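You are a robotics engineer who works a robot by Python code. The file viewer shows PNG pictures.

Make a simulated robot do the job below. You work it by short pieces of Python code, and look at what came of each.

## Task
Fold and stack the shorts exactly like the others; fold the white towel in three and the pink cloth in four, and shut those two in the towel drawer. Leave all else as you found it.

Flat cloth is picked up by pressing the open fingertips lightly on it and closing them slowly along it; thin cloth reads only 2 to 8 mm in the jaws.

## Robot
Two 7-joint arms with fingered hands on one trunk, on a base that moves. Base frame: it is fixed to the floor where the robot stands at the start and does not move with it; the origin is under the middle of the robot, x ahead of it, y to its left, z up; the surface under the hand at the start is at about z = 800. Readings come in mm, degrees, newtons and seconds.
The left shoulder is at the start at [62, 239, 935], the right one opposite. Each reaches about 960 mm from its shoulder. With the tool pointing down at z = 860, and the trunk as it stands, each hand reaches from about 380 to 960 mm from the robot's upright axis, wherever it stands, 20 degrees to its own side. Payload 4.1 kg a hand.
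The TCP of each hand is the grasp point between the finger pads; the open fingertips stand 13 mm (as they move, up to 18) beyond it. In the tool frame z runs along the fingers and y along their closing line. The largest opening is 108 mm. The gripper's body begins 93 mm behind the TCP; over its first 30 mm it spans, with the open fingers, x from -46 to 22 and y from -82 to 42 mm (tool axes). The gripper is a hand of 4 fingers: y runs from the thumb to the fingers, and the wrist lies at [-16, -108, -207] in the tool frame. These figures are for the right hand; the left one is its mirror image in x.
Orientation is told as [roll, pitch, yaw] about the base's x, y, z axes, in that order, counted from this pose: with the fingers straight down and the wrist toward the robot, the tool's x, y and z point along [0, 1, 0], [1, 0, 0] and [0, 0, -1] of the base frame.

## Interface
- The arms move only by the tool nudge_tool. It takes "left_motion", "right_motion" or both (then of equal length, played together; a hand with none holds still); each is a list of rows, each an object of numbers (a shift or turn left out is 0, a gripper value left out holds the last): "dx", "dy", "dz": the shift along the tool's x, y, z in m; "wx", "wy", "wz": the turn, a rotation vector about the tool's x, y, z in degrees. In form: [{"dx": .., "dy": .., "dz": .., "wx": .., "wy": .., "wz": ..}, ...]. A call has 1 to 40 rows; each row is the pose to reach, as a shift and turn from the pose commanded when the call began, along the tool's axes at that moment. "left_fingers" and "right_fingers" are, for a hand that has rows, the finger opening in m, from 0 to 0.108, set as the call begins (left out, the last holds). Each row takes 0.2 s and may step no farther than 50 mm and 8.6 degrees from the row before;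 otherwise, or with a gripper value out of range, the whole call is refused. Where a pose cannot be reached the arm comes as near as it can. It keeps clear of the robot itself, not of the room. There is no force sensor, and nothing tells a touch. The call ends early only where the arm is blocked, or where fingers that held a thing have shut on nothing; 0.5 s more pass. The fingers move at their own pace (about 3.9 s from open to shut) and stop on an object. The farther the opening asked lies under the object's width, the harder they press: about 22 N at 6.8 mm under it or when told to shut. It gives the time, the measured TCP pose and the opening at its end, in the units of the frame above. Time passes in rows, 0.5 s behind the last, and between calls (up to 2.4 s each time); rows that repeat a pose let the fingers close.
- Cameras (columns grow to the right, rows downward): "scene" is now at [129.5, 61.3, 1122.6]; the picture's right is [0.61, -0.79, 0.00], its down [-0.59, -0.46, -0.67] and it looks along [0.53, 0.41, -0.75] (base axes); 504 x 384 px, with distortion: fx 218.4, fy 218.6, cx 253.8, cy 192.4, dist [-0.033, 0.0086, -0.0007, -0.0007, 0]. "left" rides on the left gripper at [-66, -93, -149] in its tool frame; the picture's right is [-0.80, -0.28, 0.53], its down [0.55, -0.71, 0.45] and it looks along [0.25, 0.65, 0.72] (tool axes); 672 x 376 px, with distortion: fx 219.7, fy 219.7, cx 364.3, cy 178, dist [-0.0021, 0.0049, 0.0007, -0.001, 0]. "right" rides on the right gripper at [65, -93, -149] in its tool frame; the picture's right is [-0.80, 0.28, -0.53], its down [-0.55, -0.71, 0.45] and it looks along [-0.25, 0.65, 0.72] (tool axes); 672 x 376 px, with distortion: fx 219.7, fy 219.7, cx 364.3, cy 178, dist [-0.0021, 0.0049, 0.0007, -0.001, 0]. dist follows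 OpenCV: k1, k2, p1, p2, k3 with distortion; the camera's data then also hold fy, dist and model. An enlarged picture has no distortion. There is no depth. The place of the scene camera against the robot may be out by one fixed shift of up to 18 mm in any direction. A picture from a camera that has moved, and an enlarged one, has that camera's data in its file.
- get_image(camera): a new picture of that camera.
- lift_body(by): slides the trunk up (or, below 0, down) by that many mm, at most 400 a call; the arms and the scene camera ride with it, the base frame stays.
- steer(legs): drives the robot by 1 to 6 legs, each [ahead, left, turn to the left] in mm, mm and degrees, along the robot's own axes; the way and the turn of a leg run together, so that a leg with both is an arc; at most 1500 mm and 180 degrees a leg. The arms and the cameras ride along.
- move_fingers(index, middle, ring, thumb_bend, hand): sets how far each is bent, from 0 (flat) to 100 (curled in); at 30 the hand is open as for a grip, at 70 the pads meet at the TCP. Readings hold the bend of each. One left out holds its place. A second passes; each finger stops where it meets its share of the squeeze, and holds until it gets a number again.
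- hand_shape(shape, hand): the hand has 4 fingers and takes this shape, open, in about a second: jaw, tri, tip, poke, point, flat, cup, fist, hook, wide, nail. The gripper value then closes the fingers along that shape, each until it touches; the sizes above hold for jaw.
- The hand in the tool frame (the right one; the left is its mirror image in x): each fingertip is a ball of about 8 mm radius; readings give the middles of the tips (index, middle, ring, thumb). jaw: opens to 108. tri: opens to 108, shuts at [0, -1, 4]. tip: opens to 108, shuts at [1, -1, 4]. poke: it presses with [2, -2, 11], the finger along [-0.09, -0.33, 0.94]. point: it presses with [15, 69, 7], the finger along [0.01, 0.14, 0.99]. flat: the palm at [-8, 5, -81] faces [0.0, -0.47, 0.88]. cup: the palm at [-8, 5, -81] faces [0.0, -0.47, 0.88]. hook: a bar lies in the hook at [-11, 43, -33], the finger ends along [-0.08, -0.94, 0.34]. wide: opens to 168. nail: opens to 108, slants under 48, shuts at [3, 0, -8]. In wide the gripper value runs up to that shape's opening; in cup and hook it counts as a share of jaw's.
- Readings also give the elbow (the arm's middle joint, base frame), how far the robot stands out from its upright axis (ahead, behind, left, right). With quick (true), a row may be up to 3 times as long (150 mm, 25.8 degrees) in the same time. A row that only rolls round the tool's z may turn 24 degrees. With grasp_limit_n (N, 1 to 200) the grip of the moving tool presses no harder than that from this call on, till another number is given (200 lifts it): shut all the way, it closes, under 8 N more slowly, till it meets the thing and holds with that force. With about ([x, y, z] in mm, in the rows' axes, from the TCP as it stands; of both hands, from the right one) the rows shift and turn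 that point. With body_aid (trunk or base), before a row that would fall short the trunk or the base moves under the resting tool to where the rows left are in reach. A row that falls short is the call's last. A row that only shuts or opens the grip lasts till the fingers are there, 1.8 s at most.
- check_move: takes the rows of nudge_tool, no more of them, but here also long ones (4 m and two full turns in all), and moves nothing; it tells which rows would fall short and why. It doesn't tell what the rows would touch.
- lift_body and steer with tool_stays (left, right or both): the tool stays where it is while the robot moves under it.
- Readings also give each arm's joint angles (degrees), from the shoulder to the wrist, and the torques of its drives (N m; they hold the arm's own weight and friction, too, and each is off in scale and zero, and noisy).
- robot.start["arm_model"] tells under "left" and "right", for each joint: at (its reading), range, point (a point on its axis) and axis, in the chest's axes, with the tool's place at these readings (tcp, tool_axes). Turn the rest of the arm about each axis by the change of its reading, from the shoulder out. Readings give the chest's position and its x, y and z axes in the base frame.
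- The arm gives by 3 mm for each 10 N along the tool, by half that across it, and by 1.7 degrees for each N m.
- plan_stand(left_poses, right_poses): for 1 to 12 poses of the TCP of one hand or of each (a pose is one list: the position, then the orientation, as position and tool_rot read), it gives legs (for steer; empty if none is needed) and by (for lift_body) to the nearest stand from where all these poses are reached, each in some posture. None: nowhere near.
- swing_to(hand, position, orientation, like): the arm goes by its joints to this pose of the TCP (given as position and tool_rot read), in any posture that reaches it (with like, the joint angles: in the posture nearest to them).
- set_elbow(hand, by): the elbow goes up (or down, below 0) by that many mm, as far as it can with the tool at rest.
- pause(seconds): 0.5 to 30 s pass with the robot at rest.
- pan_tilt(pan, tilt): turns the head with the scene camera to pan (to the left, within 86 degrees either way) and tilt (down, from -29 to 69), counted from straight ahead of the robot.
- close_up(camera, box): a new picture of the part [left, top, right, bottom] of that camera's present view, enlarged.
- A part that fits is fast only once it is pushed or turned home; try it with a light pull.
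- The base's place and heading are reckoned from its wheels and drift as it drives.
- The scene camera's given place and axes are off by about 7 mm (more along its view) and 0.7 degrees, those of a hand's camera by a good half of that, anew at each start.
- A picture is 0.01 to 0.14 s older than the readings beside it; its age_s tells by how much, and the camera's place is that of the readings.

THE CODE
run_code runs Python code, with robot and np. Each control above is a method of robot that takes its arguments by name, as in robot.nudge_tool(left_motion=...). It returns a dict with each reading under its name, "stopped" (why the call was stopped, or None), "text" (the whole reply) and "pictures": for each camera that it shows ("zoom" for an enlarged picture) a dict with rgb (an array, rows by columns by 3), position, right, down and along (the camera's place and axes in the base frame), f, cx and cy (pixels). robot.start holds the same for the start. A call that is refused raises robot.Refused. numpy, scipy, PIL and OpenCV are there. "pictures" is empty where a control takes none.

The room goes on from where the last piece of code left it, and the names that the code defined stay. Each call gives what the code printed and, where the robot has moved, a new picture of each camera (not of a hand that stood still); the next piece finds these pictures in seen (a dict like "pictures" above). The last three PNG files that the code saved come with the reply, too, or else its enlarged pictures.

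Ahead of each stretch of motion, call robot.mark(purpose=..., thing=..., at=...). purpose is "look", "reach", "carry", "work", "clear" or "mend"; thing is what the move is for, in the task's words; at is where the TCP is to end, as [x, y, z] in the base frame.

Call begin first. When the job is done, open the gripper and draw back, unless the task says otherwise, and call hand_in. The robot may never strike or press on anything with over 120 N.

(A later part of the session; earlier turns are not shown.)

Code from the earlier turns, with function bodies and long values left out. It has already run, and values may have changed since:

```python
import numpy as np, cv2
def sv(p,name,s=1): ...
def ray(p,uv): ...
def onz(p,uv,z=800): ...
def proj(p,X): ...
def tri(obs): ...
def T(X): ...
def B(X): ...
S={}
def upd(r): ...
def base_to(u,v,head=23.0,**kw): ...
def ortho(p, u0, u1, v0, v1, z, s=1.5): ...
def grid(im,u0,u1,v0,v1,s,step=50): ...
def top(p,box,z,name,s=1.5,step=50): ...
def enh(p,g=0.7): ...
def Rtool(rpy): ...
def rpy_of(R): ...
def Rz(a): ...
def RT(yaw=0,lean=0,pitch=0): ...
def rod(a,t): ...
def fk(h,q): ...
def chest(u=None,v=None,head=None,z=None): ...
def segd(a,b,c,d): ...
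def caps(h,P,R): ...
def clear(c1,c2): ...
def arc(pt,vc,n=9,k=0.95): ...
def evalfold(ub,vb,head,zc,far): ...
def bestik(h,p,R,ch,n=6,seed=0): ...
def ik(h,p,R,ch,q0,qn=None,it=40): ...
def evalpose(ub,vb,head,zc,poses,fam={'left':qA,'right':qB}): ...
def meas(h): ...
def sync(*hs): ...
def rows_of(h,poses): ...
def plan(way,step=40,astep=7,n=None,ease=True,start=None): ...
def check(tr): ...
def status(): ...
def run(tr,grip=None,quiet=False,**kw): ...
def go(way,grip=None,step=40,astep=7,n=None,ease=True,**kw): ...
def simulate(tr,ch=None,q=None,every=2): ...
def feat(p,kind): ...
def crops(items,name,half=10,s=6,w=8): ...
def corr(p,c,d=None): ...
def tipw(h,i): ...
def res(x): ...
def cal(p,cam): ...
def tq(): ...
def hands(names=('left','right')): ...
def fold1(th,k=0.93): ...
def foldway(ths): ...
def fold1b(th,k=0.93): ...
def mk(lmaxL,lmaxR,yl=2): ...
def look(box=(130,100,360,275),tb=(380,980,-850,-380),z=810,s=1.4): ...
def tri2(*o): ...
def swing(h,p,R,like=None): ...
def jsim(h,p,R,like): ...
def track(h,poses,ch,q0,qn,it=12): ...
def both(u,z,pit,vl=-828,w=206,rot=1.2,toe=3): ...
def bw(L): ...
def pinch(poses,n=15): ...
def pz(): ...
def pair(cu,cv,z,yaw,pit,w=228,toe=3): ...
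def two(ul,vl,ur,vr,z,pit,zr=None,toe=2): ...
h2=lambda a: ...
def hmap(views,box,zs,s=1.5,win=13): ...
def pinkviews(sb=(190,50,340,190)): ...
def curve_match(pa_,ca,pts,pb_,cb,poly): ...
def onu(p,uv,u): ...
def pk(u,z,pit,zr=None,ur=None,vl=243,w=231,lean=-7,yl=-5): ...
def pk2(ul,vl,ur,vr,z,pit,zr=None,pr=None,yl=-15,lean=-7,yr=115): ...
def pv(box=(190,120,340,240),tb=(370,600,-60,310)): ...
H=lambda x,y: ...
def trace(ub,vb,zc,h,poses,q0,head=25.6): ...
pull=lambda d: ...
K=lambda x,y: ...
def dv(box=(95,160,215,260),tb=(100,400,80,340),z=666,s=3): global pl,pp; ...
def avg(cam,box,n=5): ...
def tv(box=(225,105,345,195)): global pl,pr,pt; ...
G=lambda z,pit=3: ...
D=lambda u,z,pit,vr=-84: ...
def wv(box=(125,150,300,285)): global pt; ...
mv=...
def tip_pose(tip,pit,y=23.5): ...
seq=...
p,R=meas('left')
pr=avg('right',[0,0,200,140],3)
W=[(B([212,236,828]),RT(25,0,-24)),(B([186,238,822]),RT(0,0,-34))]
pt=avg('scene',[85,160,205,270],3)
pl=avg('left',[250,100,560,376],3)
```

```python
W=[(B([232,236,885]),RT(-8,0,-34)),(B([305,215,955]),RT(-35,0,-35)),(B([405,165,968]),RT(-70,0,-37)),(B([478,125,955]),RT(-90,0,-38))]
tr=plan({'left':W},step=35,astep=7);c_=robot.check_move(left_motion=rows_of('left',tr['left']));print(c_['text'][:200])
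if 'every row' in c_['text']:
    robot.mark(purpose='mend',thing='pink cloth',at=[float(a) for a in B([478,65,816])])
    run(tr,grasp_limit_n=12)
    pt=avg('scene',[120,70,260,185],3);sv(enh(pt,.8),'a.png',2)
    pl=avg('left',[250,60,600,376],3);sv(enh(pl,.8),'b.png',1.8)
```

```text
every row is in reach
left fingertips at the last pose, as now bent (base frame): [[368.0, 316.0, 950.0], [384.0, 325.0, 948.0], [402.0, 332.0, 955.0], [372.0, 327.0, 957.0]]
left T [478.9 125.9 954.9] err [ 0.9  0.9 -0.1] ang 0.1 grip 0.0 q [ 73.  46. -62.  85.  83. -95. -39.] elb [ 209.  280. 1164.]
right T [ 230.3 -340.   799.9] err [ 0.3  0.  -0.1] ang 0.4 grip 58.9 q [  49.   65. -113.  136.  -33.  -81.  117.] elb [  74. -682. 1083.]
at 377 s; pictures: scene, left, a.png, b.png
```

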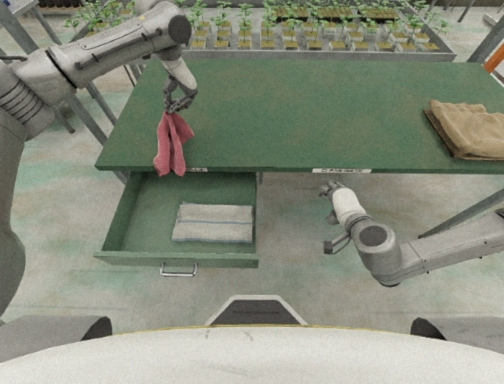

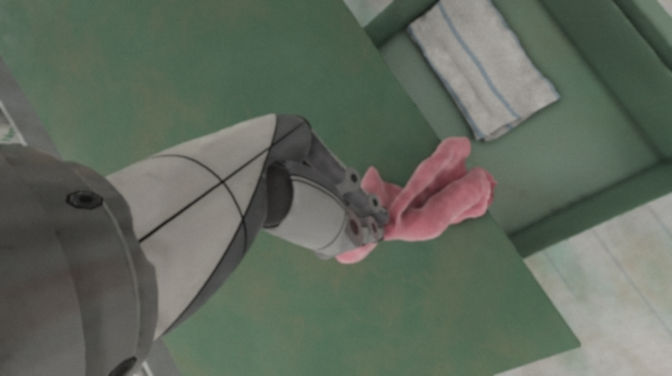

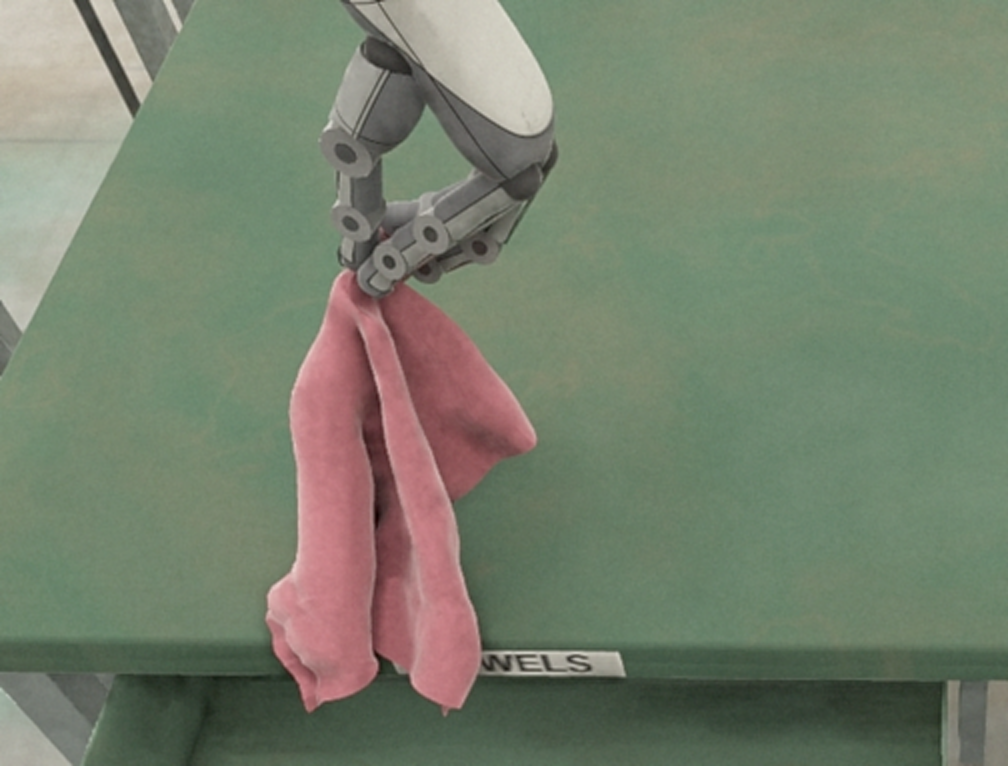

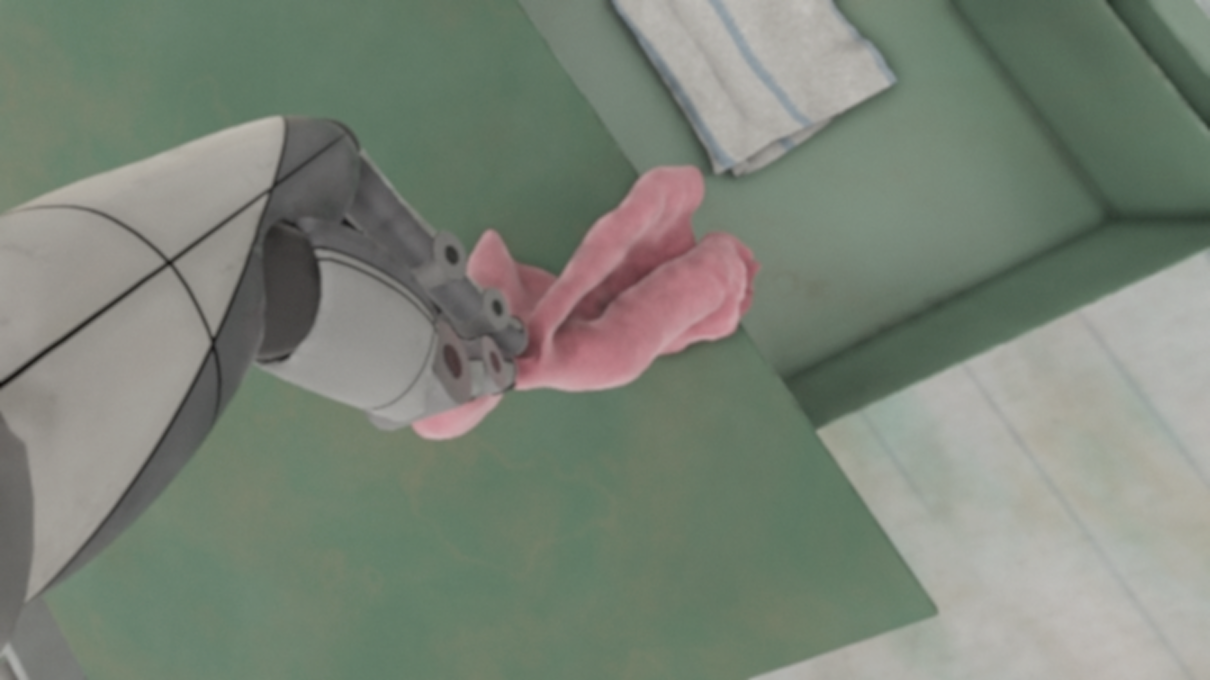

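```python
W=[(B([470,105,1030]),RT(-90,6,-22)),(B([445,0,1068]),RT(-90,14,-8)),(B([438,-115,1062]),RT(-90,18,0))]
tr=plan({'left':W},step=35,astep=7);c_=robot.check_move(left_motion=rows_of('left',tr['left']));print(c_['text'][:200])
if 'every row' in c_['text']:
    robot.mark(purpose='mend',thing='pink cloth',at=[float(a) for a in W[-1][0]])
    run(tr)
    pt=avg('scene',[175,30,345,185],3);sv(enh(pt,.8),'a.png',2)
    pr=robot.get_image(camera='right')['pictures']['right'];sv(pr,'b.png',1.6)
```

```text
every row is in reach
left fingertips at the last pose, as now bent (base frame): [[436.0, 82.0, 1055.0], [455.0, 87.0, 1059.0], [468.0, 98.0, 1071.0], [441.0, 95.0, 1058.0]]
left T [ 438.7 -114.  1061.9] err [ 0.7  1.  -0.1] ang 0.2 grip 0.0 q [ 71.  43. -48. 108.  82. -70. -21.] elb [ 214.  268. 1149.]
right T [ 230.3 -340.1  799.8] err [ 0.3 -0.1 -0.2] ang 0.4 grip 58.9 q [  49.   65. -113.  136.  -33.  -81.  117.] elb [  74. -682. 1083.]
at 380 s; pictures: scene, left, a.png, b.png
```

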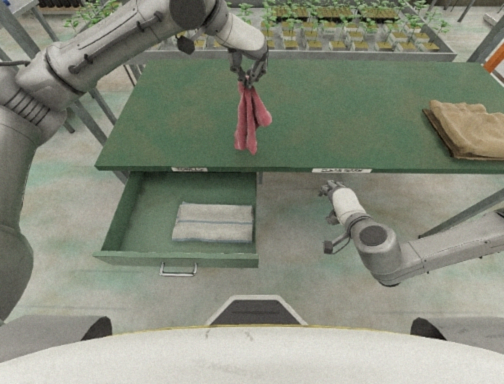

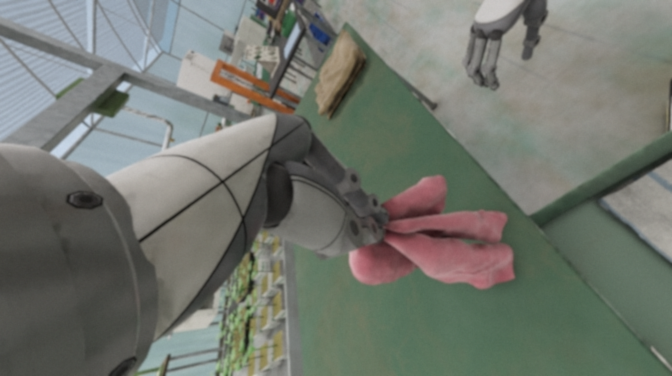

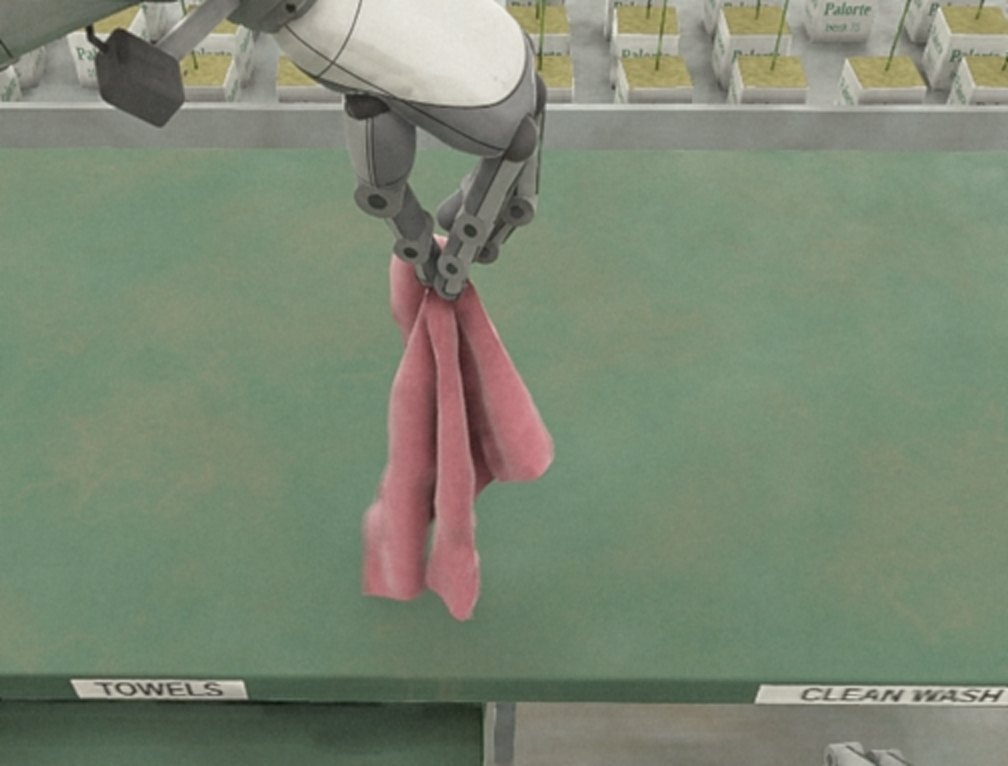

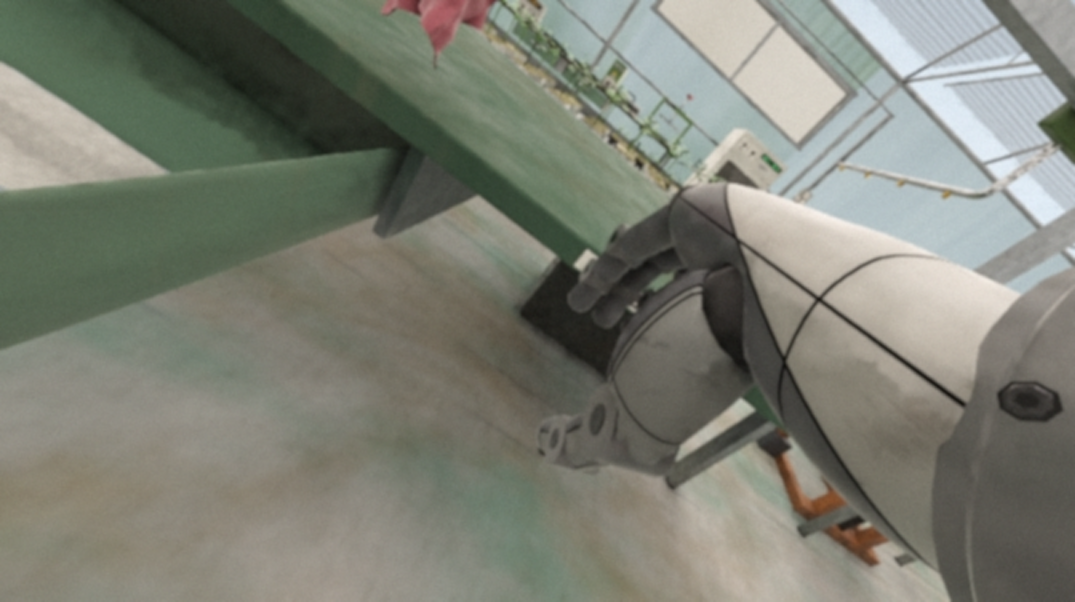

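```python
W=[(B([465,-118,1032]),RT(-90,20,0)),(B([530,-120,975]),RT(-90,25,0)),(B([580,-120,915]),RT(-90,30,0))]
tr=plan({'left':W},step=25,astep=7);c_=robot.check_move(left_motion=rows_of('left',tr['left']));print(c_['text'][:200])
if 'every row' in c_['text']:
    run(tr)
    pt=avg('scene',[195,80,325,180],4);sv(enh(pt,.8),'a.png',2.4)
    pl=avg('left',[330,100,672,376],3);sv(enh(pl,.8),'b.png',1.8)
    top(cal(pt,'scene'),(370,600,-240,0),805,'c.png',4,20)
```

```text
every row is in reach
left fingertips at the last pose, as now bent (base frame): [[569.0, 140.0, 907.0], [586.0, 145.0, 915.0], [597.0, 154.0, 929.0], [572.0, 152.0, 911.0]]
left T [ 580.7 -119.3  914.9] err [ 0.7  0.7 -0.1] ang 0.1 grip 0.0 q [ 64.  31. -54.  80.  70. -51. -46.] elb [ 220.  205. 1074.]
right T [ 230.3 -340.3  799.8] err [ 0.3 -0.3 -0.2] ang 0.4 grip 58.9 q [  49.   65. -113.  136.  -33.  -81.  117.] elb [  74. -682. 1083.]
at 385 s; pictures: scene, left, a.png, b.png, c.png
```

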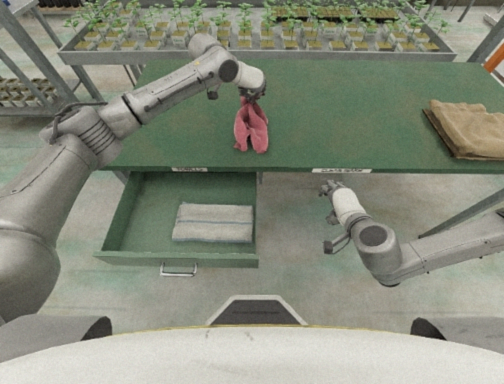

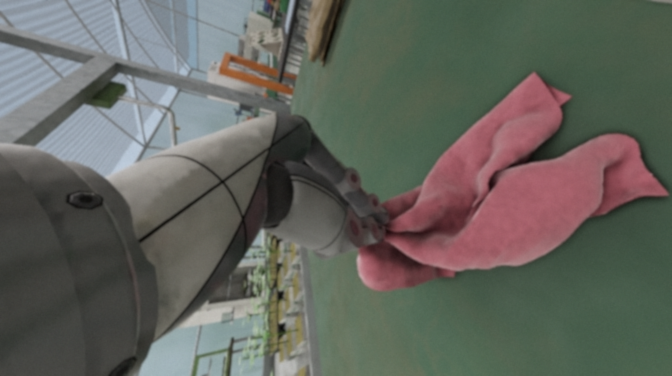

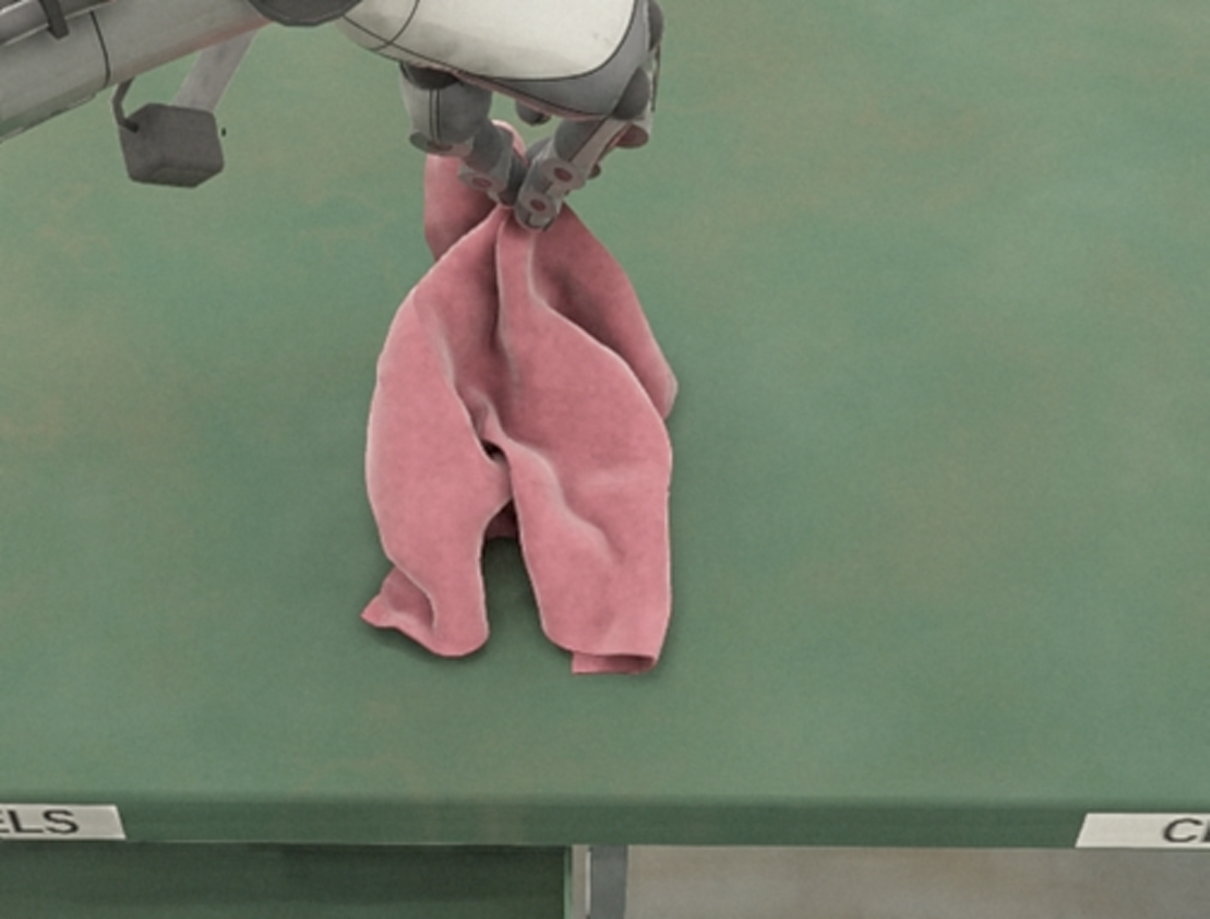

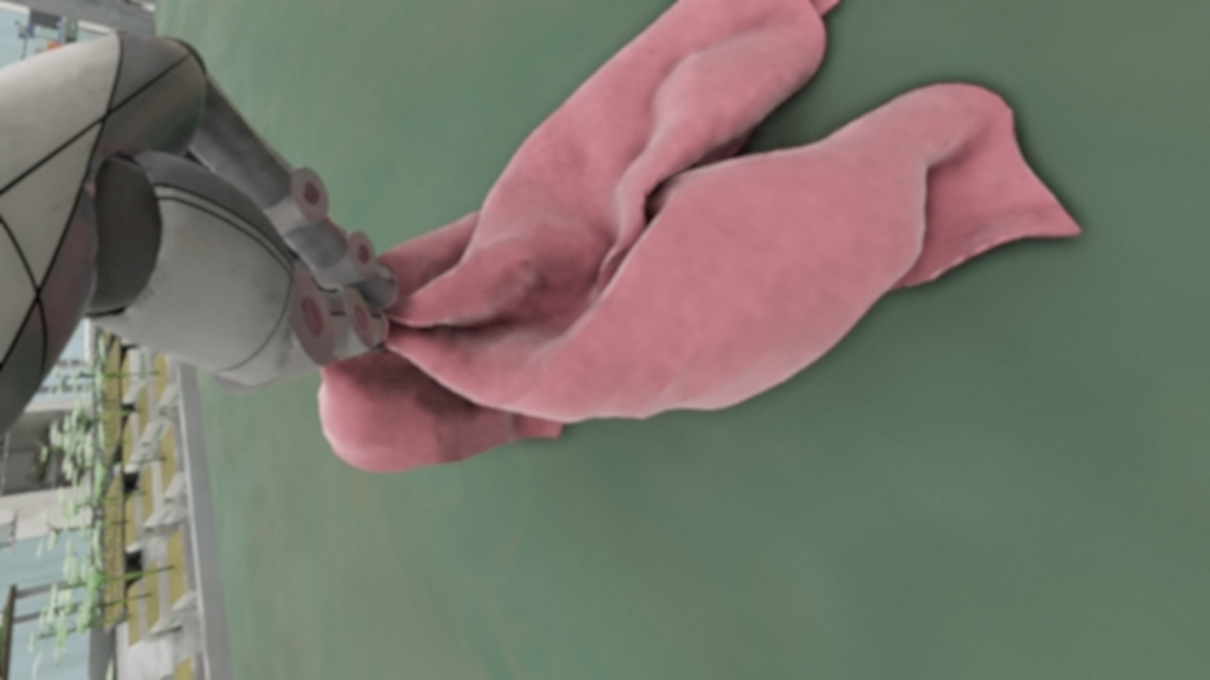

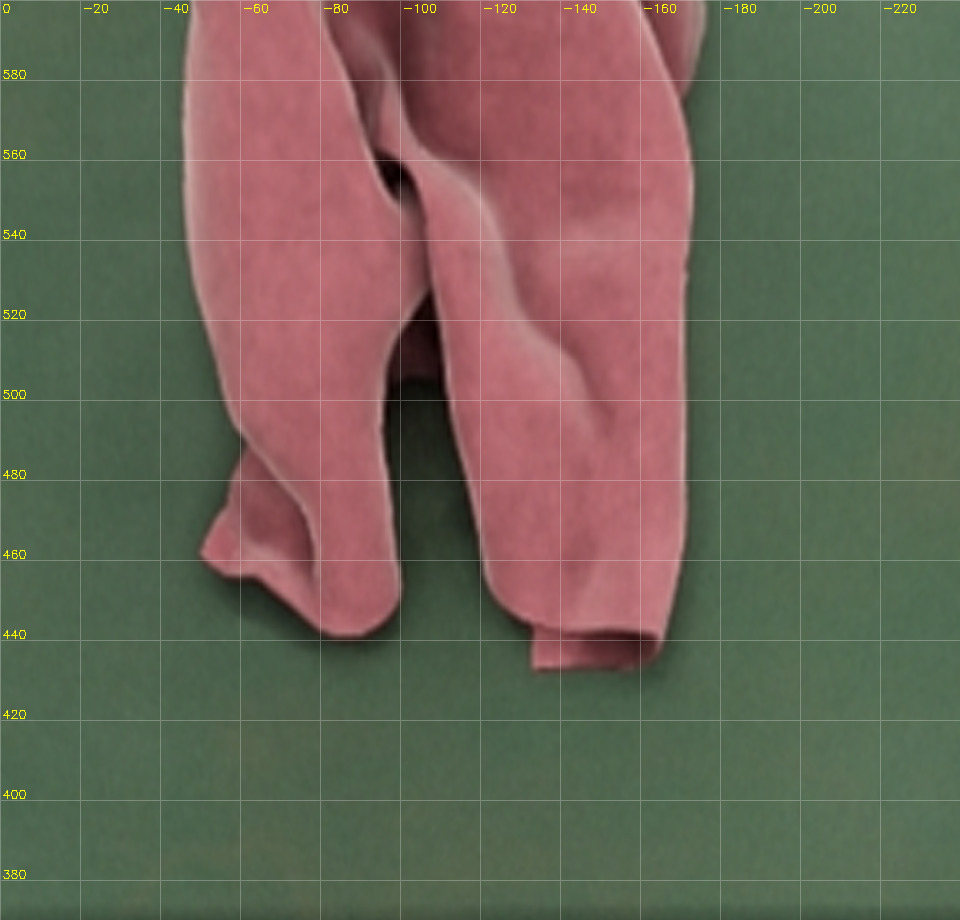

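```python
Rq=RT(-90,40,0)
A=[(B([615,-121,875]),RT(-90,36,0)),(B([640,-122,842]),Rq)]
def fpose(tip,yaw,pit,y=28.):
    R=RT(yaw,0,pit);return (B(tip)-R@np.array([0,y,4.]),R)
Bw=[(B([600,-100,895]),RT(-85,26,-5)),(B([500,-55,885]),RT(-68,6,-13)),fpose([464,-65,838],-60,-15)]
tr=plan({'left':A+Bw},step=30,astep=7);c_=robot.check_move(left_motion=rows_of('left',tr['left']));print(c_['text'][:200])
if 'every row' in c_['text']:
    robot.mark(purpose='mend',thing='pink cloth',at=[float(a) for a in A[-1][0]])
    go({'left':A},step=25,quiet=True)
    run({'left':[(B([640,-122,z]),Rq) for z in(842,842,843,845,850,858)]},{'left':40},quiet=True,grasp_limit_n=200)
    go({'left':Bw},step=35)
    pt=avg('scene',[185,85,315,185],4);sv(enh(pt,.8),'a.png',2.4)
    pl=avg('left',[280,60,672,376],3);sv(enh(pl,.8),'b.png',1.8)
    top(cal(pt,'scene'),(380,720,-260,60),805,'c.png',2.8,20)
```

```text
every row is in reach
left fingertips at the last pose, as now bent (base frame): [[418.0, 149.0, 845.0], [431.0, 164.0, 843.0], [441.0, 180.0, 849.0], [416.0, 162.0, 848.0]]
left T [451.3 -41.5 849.4] err [0.3 1.  0.3] ang 0.1 grip 39.7 q [ 59.  38. -57.  94.  69. -73.   1.] elb [ 195.  256. 1059.]
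right T [ 230.4 -340.1  800. ] err [ 0.4 -0.1  0. ] ang 0.4 grip 58.9 q [  49.   65. -113.  136.  -33.  -81.  117.] elb [  74. -682. 1083.]
at 392 s; pictures: scene, left, a.png, b.png, c.png
```

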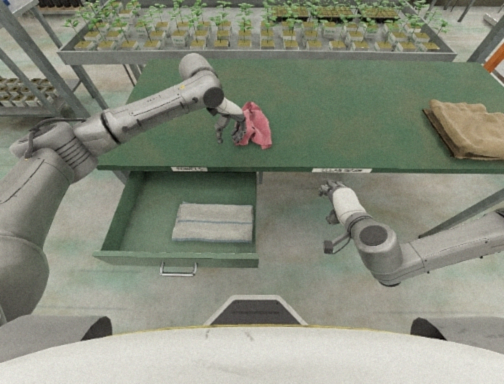

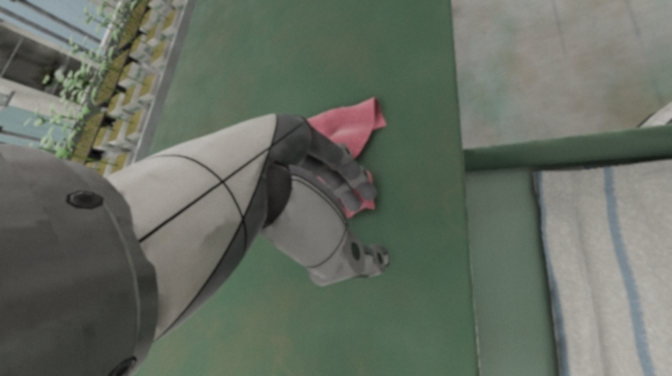

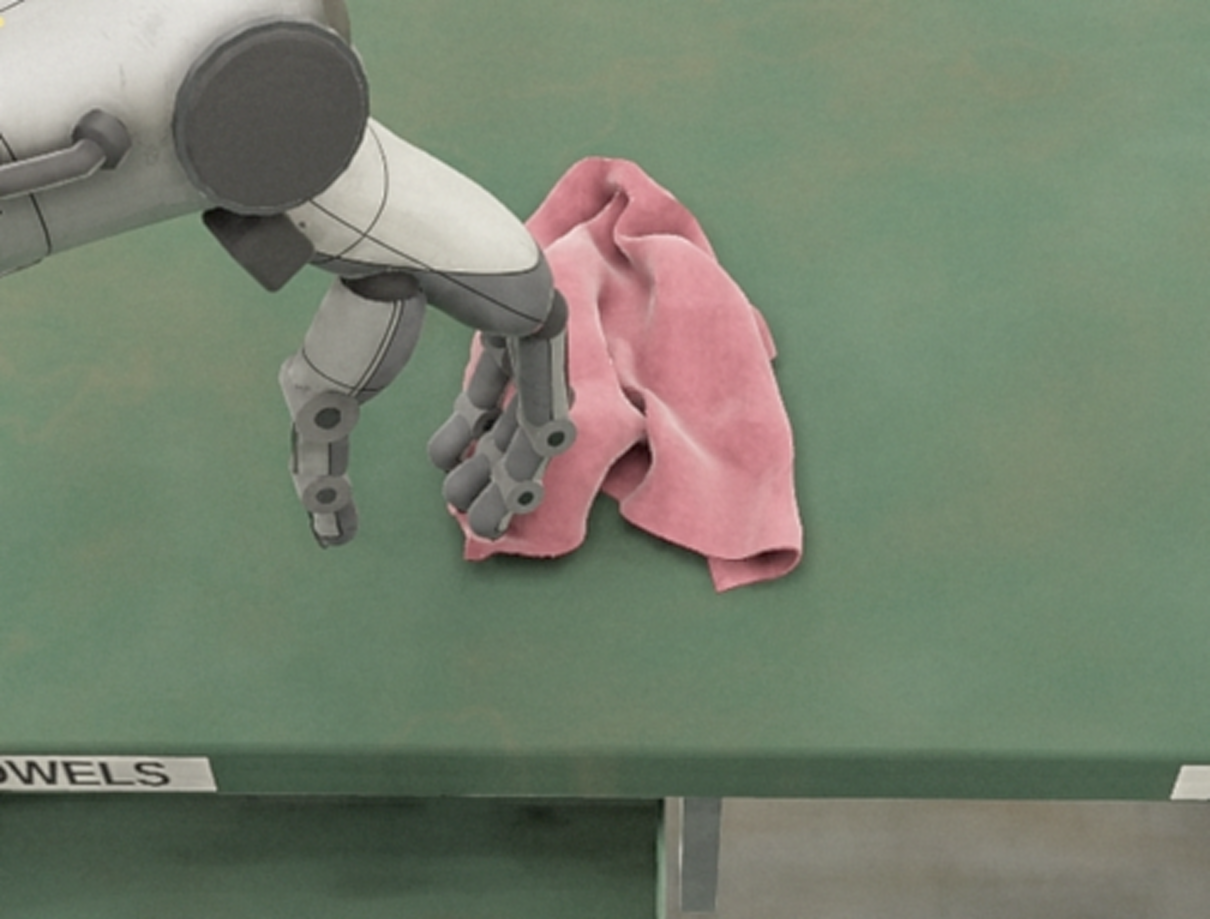

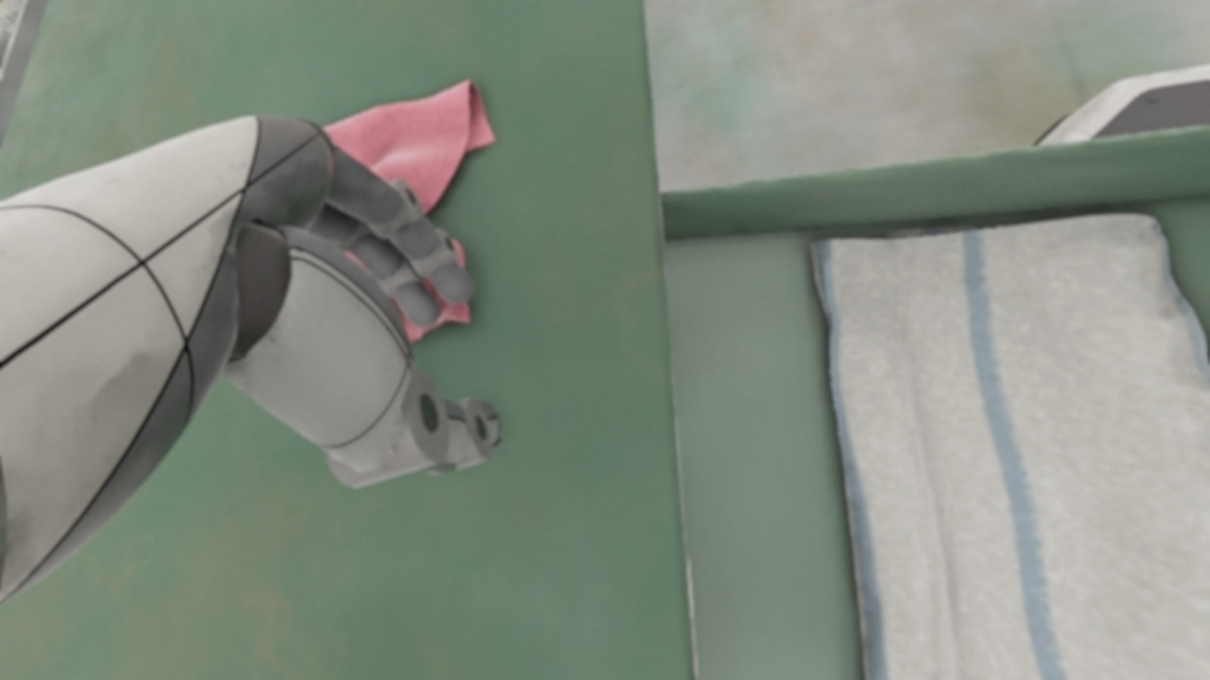

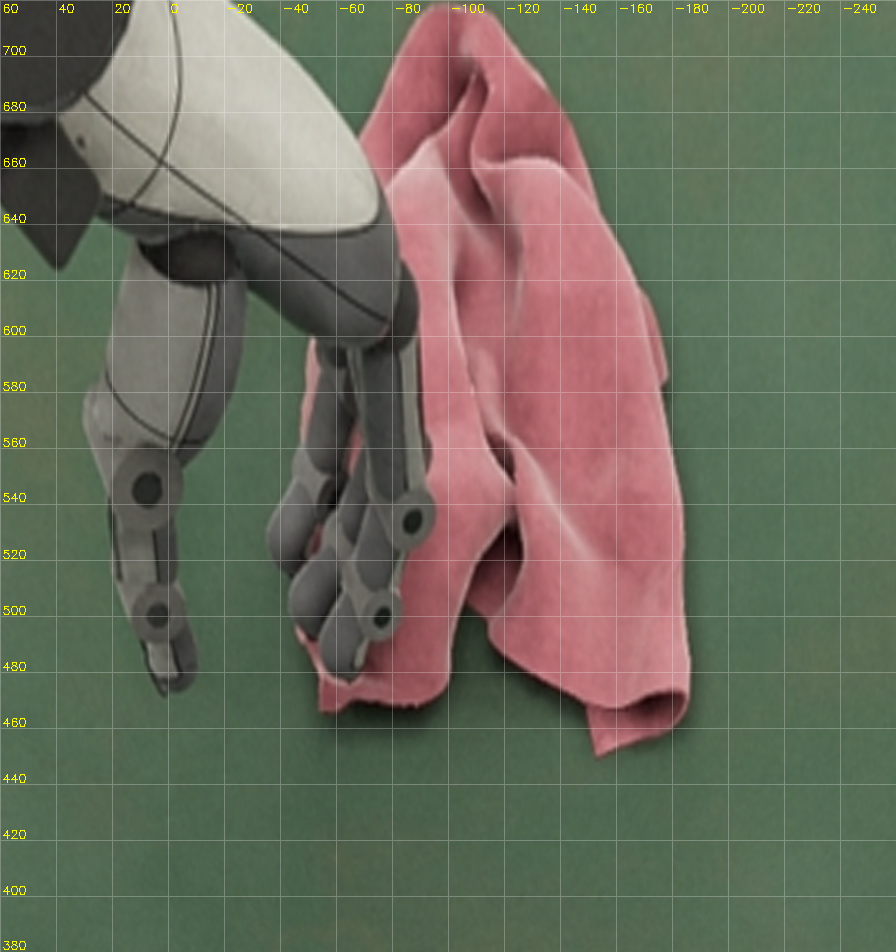

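```python
robot.mark(purpose='mend',thing='pink cloth',at=[float(a) for a in B([440,200,820])])
go({'left':[fpose([479,-68,825],-60,-15),fpose([479,-68,809.5],-60,-15)]},{'left':44},step=14,quiet=True)
go({'left':[fpose([472,-20,809.5],-58,-15),fpose([455,90,809.3],-52,-15),fpose([440,185,809],-48,-15)]},step=28)
pt=avg('scene',[140,85,300,185],4);sv(enh(pt,.8),'a.png',2.4)
pl=avg('left',[280,20,672,376],3);sv(enh(pl,.8),'b.png',1.8)
top(cal(pt,'scene'),(370,720,-220,240),805,'c.png',2.4,20)
```

```text
left T [422.9 204.6 820.1] err [ 0.3  0.3 -0. ] ang 0.1 grip 44.1 q [ 44.  61. -49.  98.  76. -66.  -8.] elb [  85.  396. 1076.]
right T [ 230.3 -339.3  800. ] err [0.3 0.7 0. ] ang 0.4 grip 58.9 q [  49.   65. -113.  136.  -33.  -81.  117.] elb [  74. -682. 1083.]
at 397 s; pictures: scene, left, a.png, b.png, c.png
```

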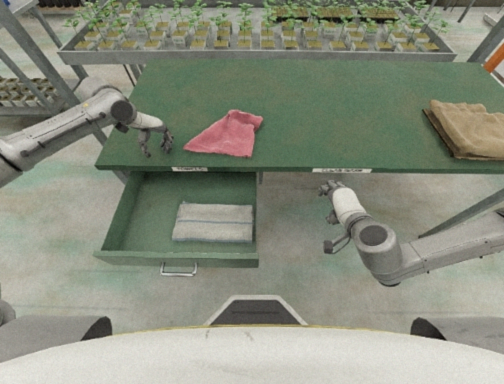

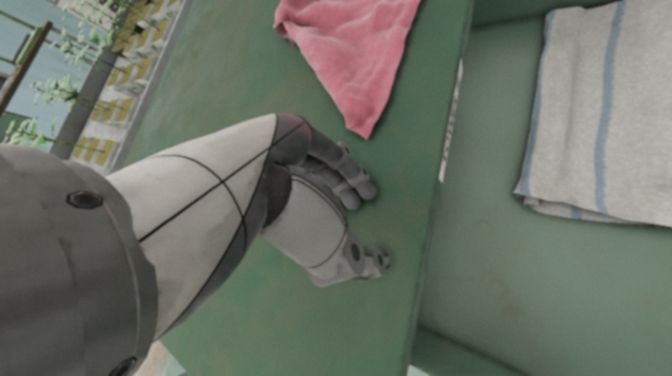

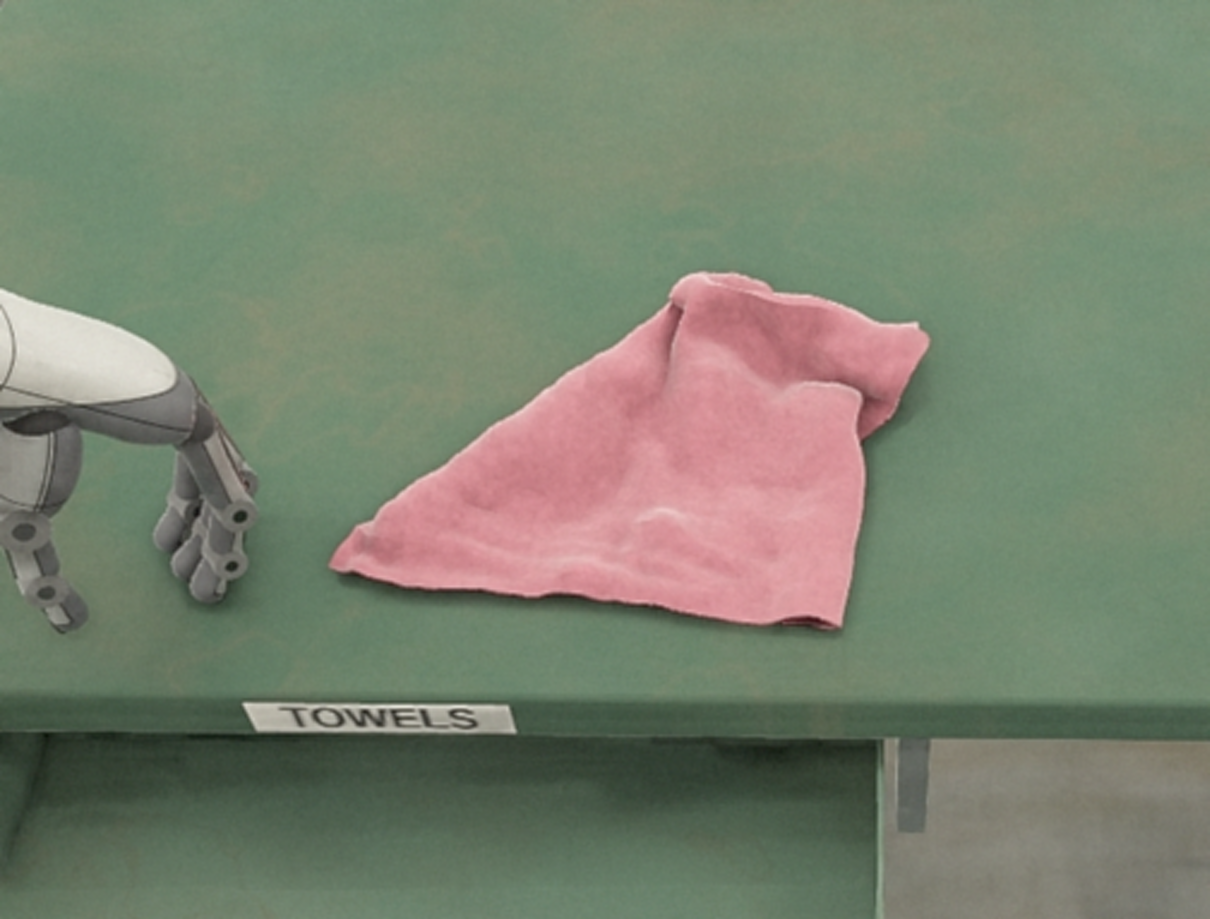

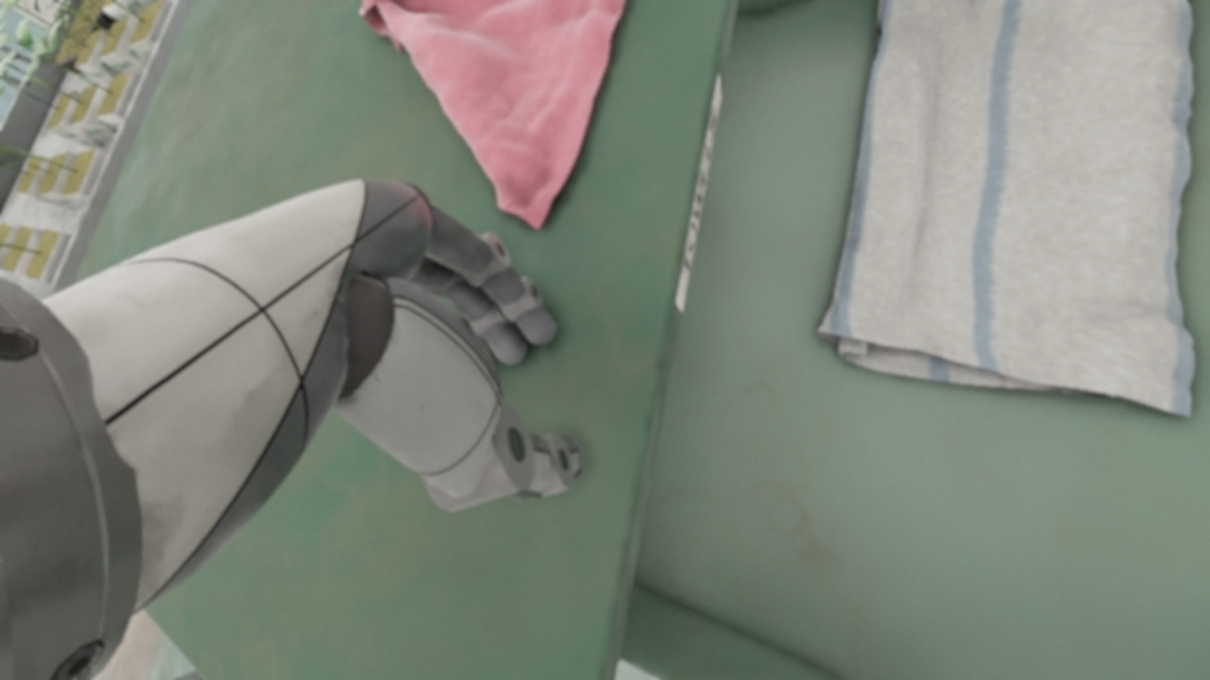

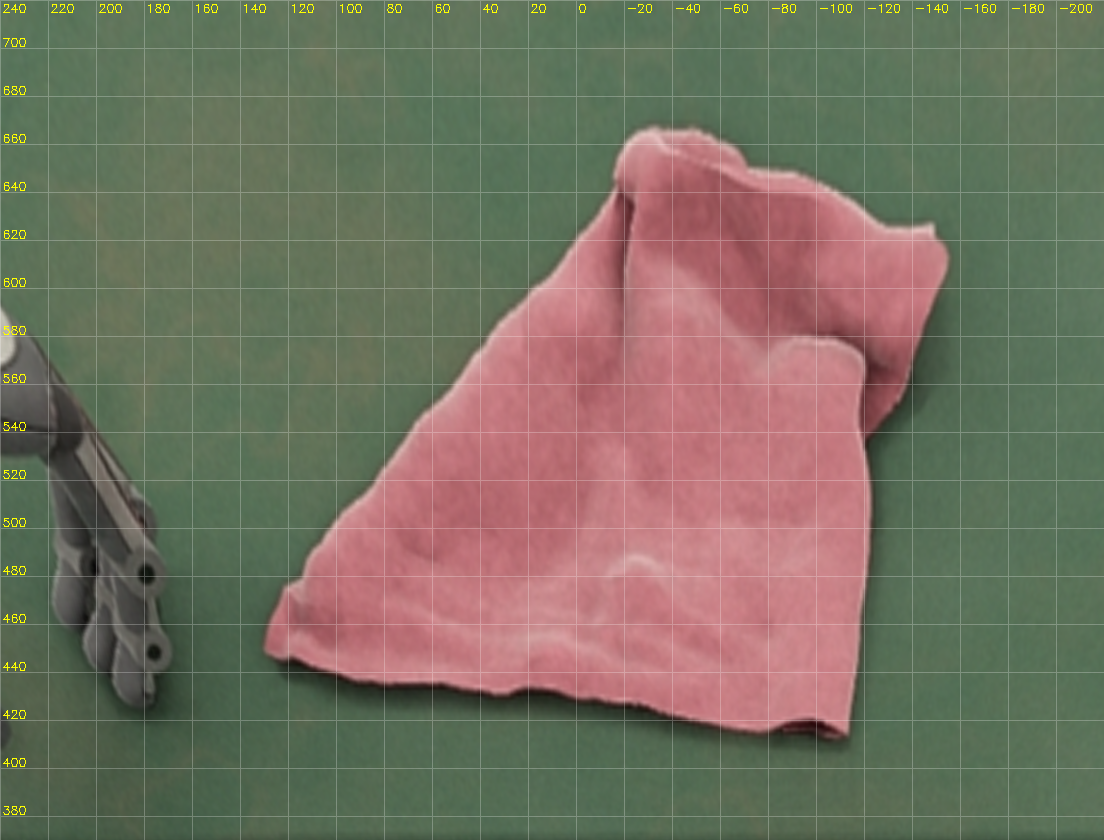

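```python
PL=lambda z:(B([456,108,z]),RT(-16,0,2));PR=lambda z:(B([429,-97,z]),RT(0,0,2))
Wl=[(B([425,195,845]),RT(-42,0,-10)),(B([445,140,852]),RT(-24,0,-2)),PL(832)]
Wr=[(B([285,-280,848]),RT(5,0,15)),(B([395,-135,860]),RT(1,0,5)),PR(832)]
tr=plan({'left':Wl,'right':Wr},step=42,astep=8);c_=robot.check_move(**{h+'_motion':rows_of(h,tr[h]) for h in tr});print(c_['text'][:200])
if 'every row' in c_['text']:
    robot.mark(purpose='mend',thing='pink cloth',at=[float(a) for a in PL(811)[0]])
    run(tr,{'left':28,'right':28})
    run(bw([(PL(z),PR(z)) for z in(824,816,811.3)]),{'left':36,'right':36},quiet=True)
    pinch({'left':PL(811.3),'right':PR(811.3)},8)
    go(bw([((B([458,108,835]),RT(-16,0,2)),(B([432,-97,835]),RT(0,0,2))),((B([468,106,880]),RT(-13,0,0)),(B([450,-101,880]),RT(3,0,0)))]),step=20)
    pt=avg('scene',[140,70,300,185],3);sv(enh(pt,.8),'a.png',2)
    sv(enh(robot.get_image(camera='left')['pictures']['left'],.8),'b.png',1.8);sv(enh(robot.get_image(camera='right')['pictures']['right'],.9),'c.png',1.8)
```

```text
every row is in reach
left fingertips at the last pose, as now bent (base frame): [[395.0, 291.0, 829.0], [393.0, 310.0, 828.0], [389.0, 328.0, 832.0], [335.0, 292.0, 828.0]]
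right fingertips at the l
left T [455.9 108.5 831.9] err [-0.1  0.5 -0.1] ang 0.4 grip 27.5 q [ 36.  51. -46. 109.  36. -63.  42.] elb [  76.  364. 1003.]
right T [429.5 -96.8 831.4] err [ 0.5  0.2 -0.6] ang 0.3 grip 27.3 q [ 75.  28. -92. 102.  33. -77. 104.] elb [ 244. -440. 1113.]
left T [456.2 108.6 813.7] err [0.2 0.6 2.4] ang 0.5 grip 0.0 q [ 35.  50. -46. 107.  35. -61.  41.] elb [ 73. 360. 993.]
right T [429.2 -96.8 814.5] err [0.2 0.2 3.2] ang 0.2 grip 0.0 q [ 74.  27. -94. 101.  32. -76. 105.] elb [ 242. -436. 1104.]
left T [468.4 107.5 880.2] err [0.4 1.5 0.2] ang 0.4 grip 0.0 q [ 42.  52. -44. 109.  41. -70.  44.] elb [ 100.  359. 1026.]
right T [ 450.6 -100.3  879.7] err [ 0.6  0.7 -0.3] ang 0.3 grip 0.0 q [ 79.  31. -89. 102.  41. -74.  97.] elb [ 250. -447. 1151.]
at 406 s; pictures: scene, right, left, a.png, b.png, c.png
```

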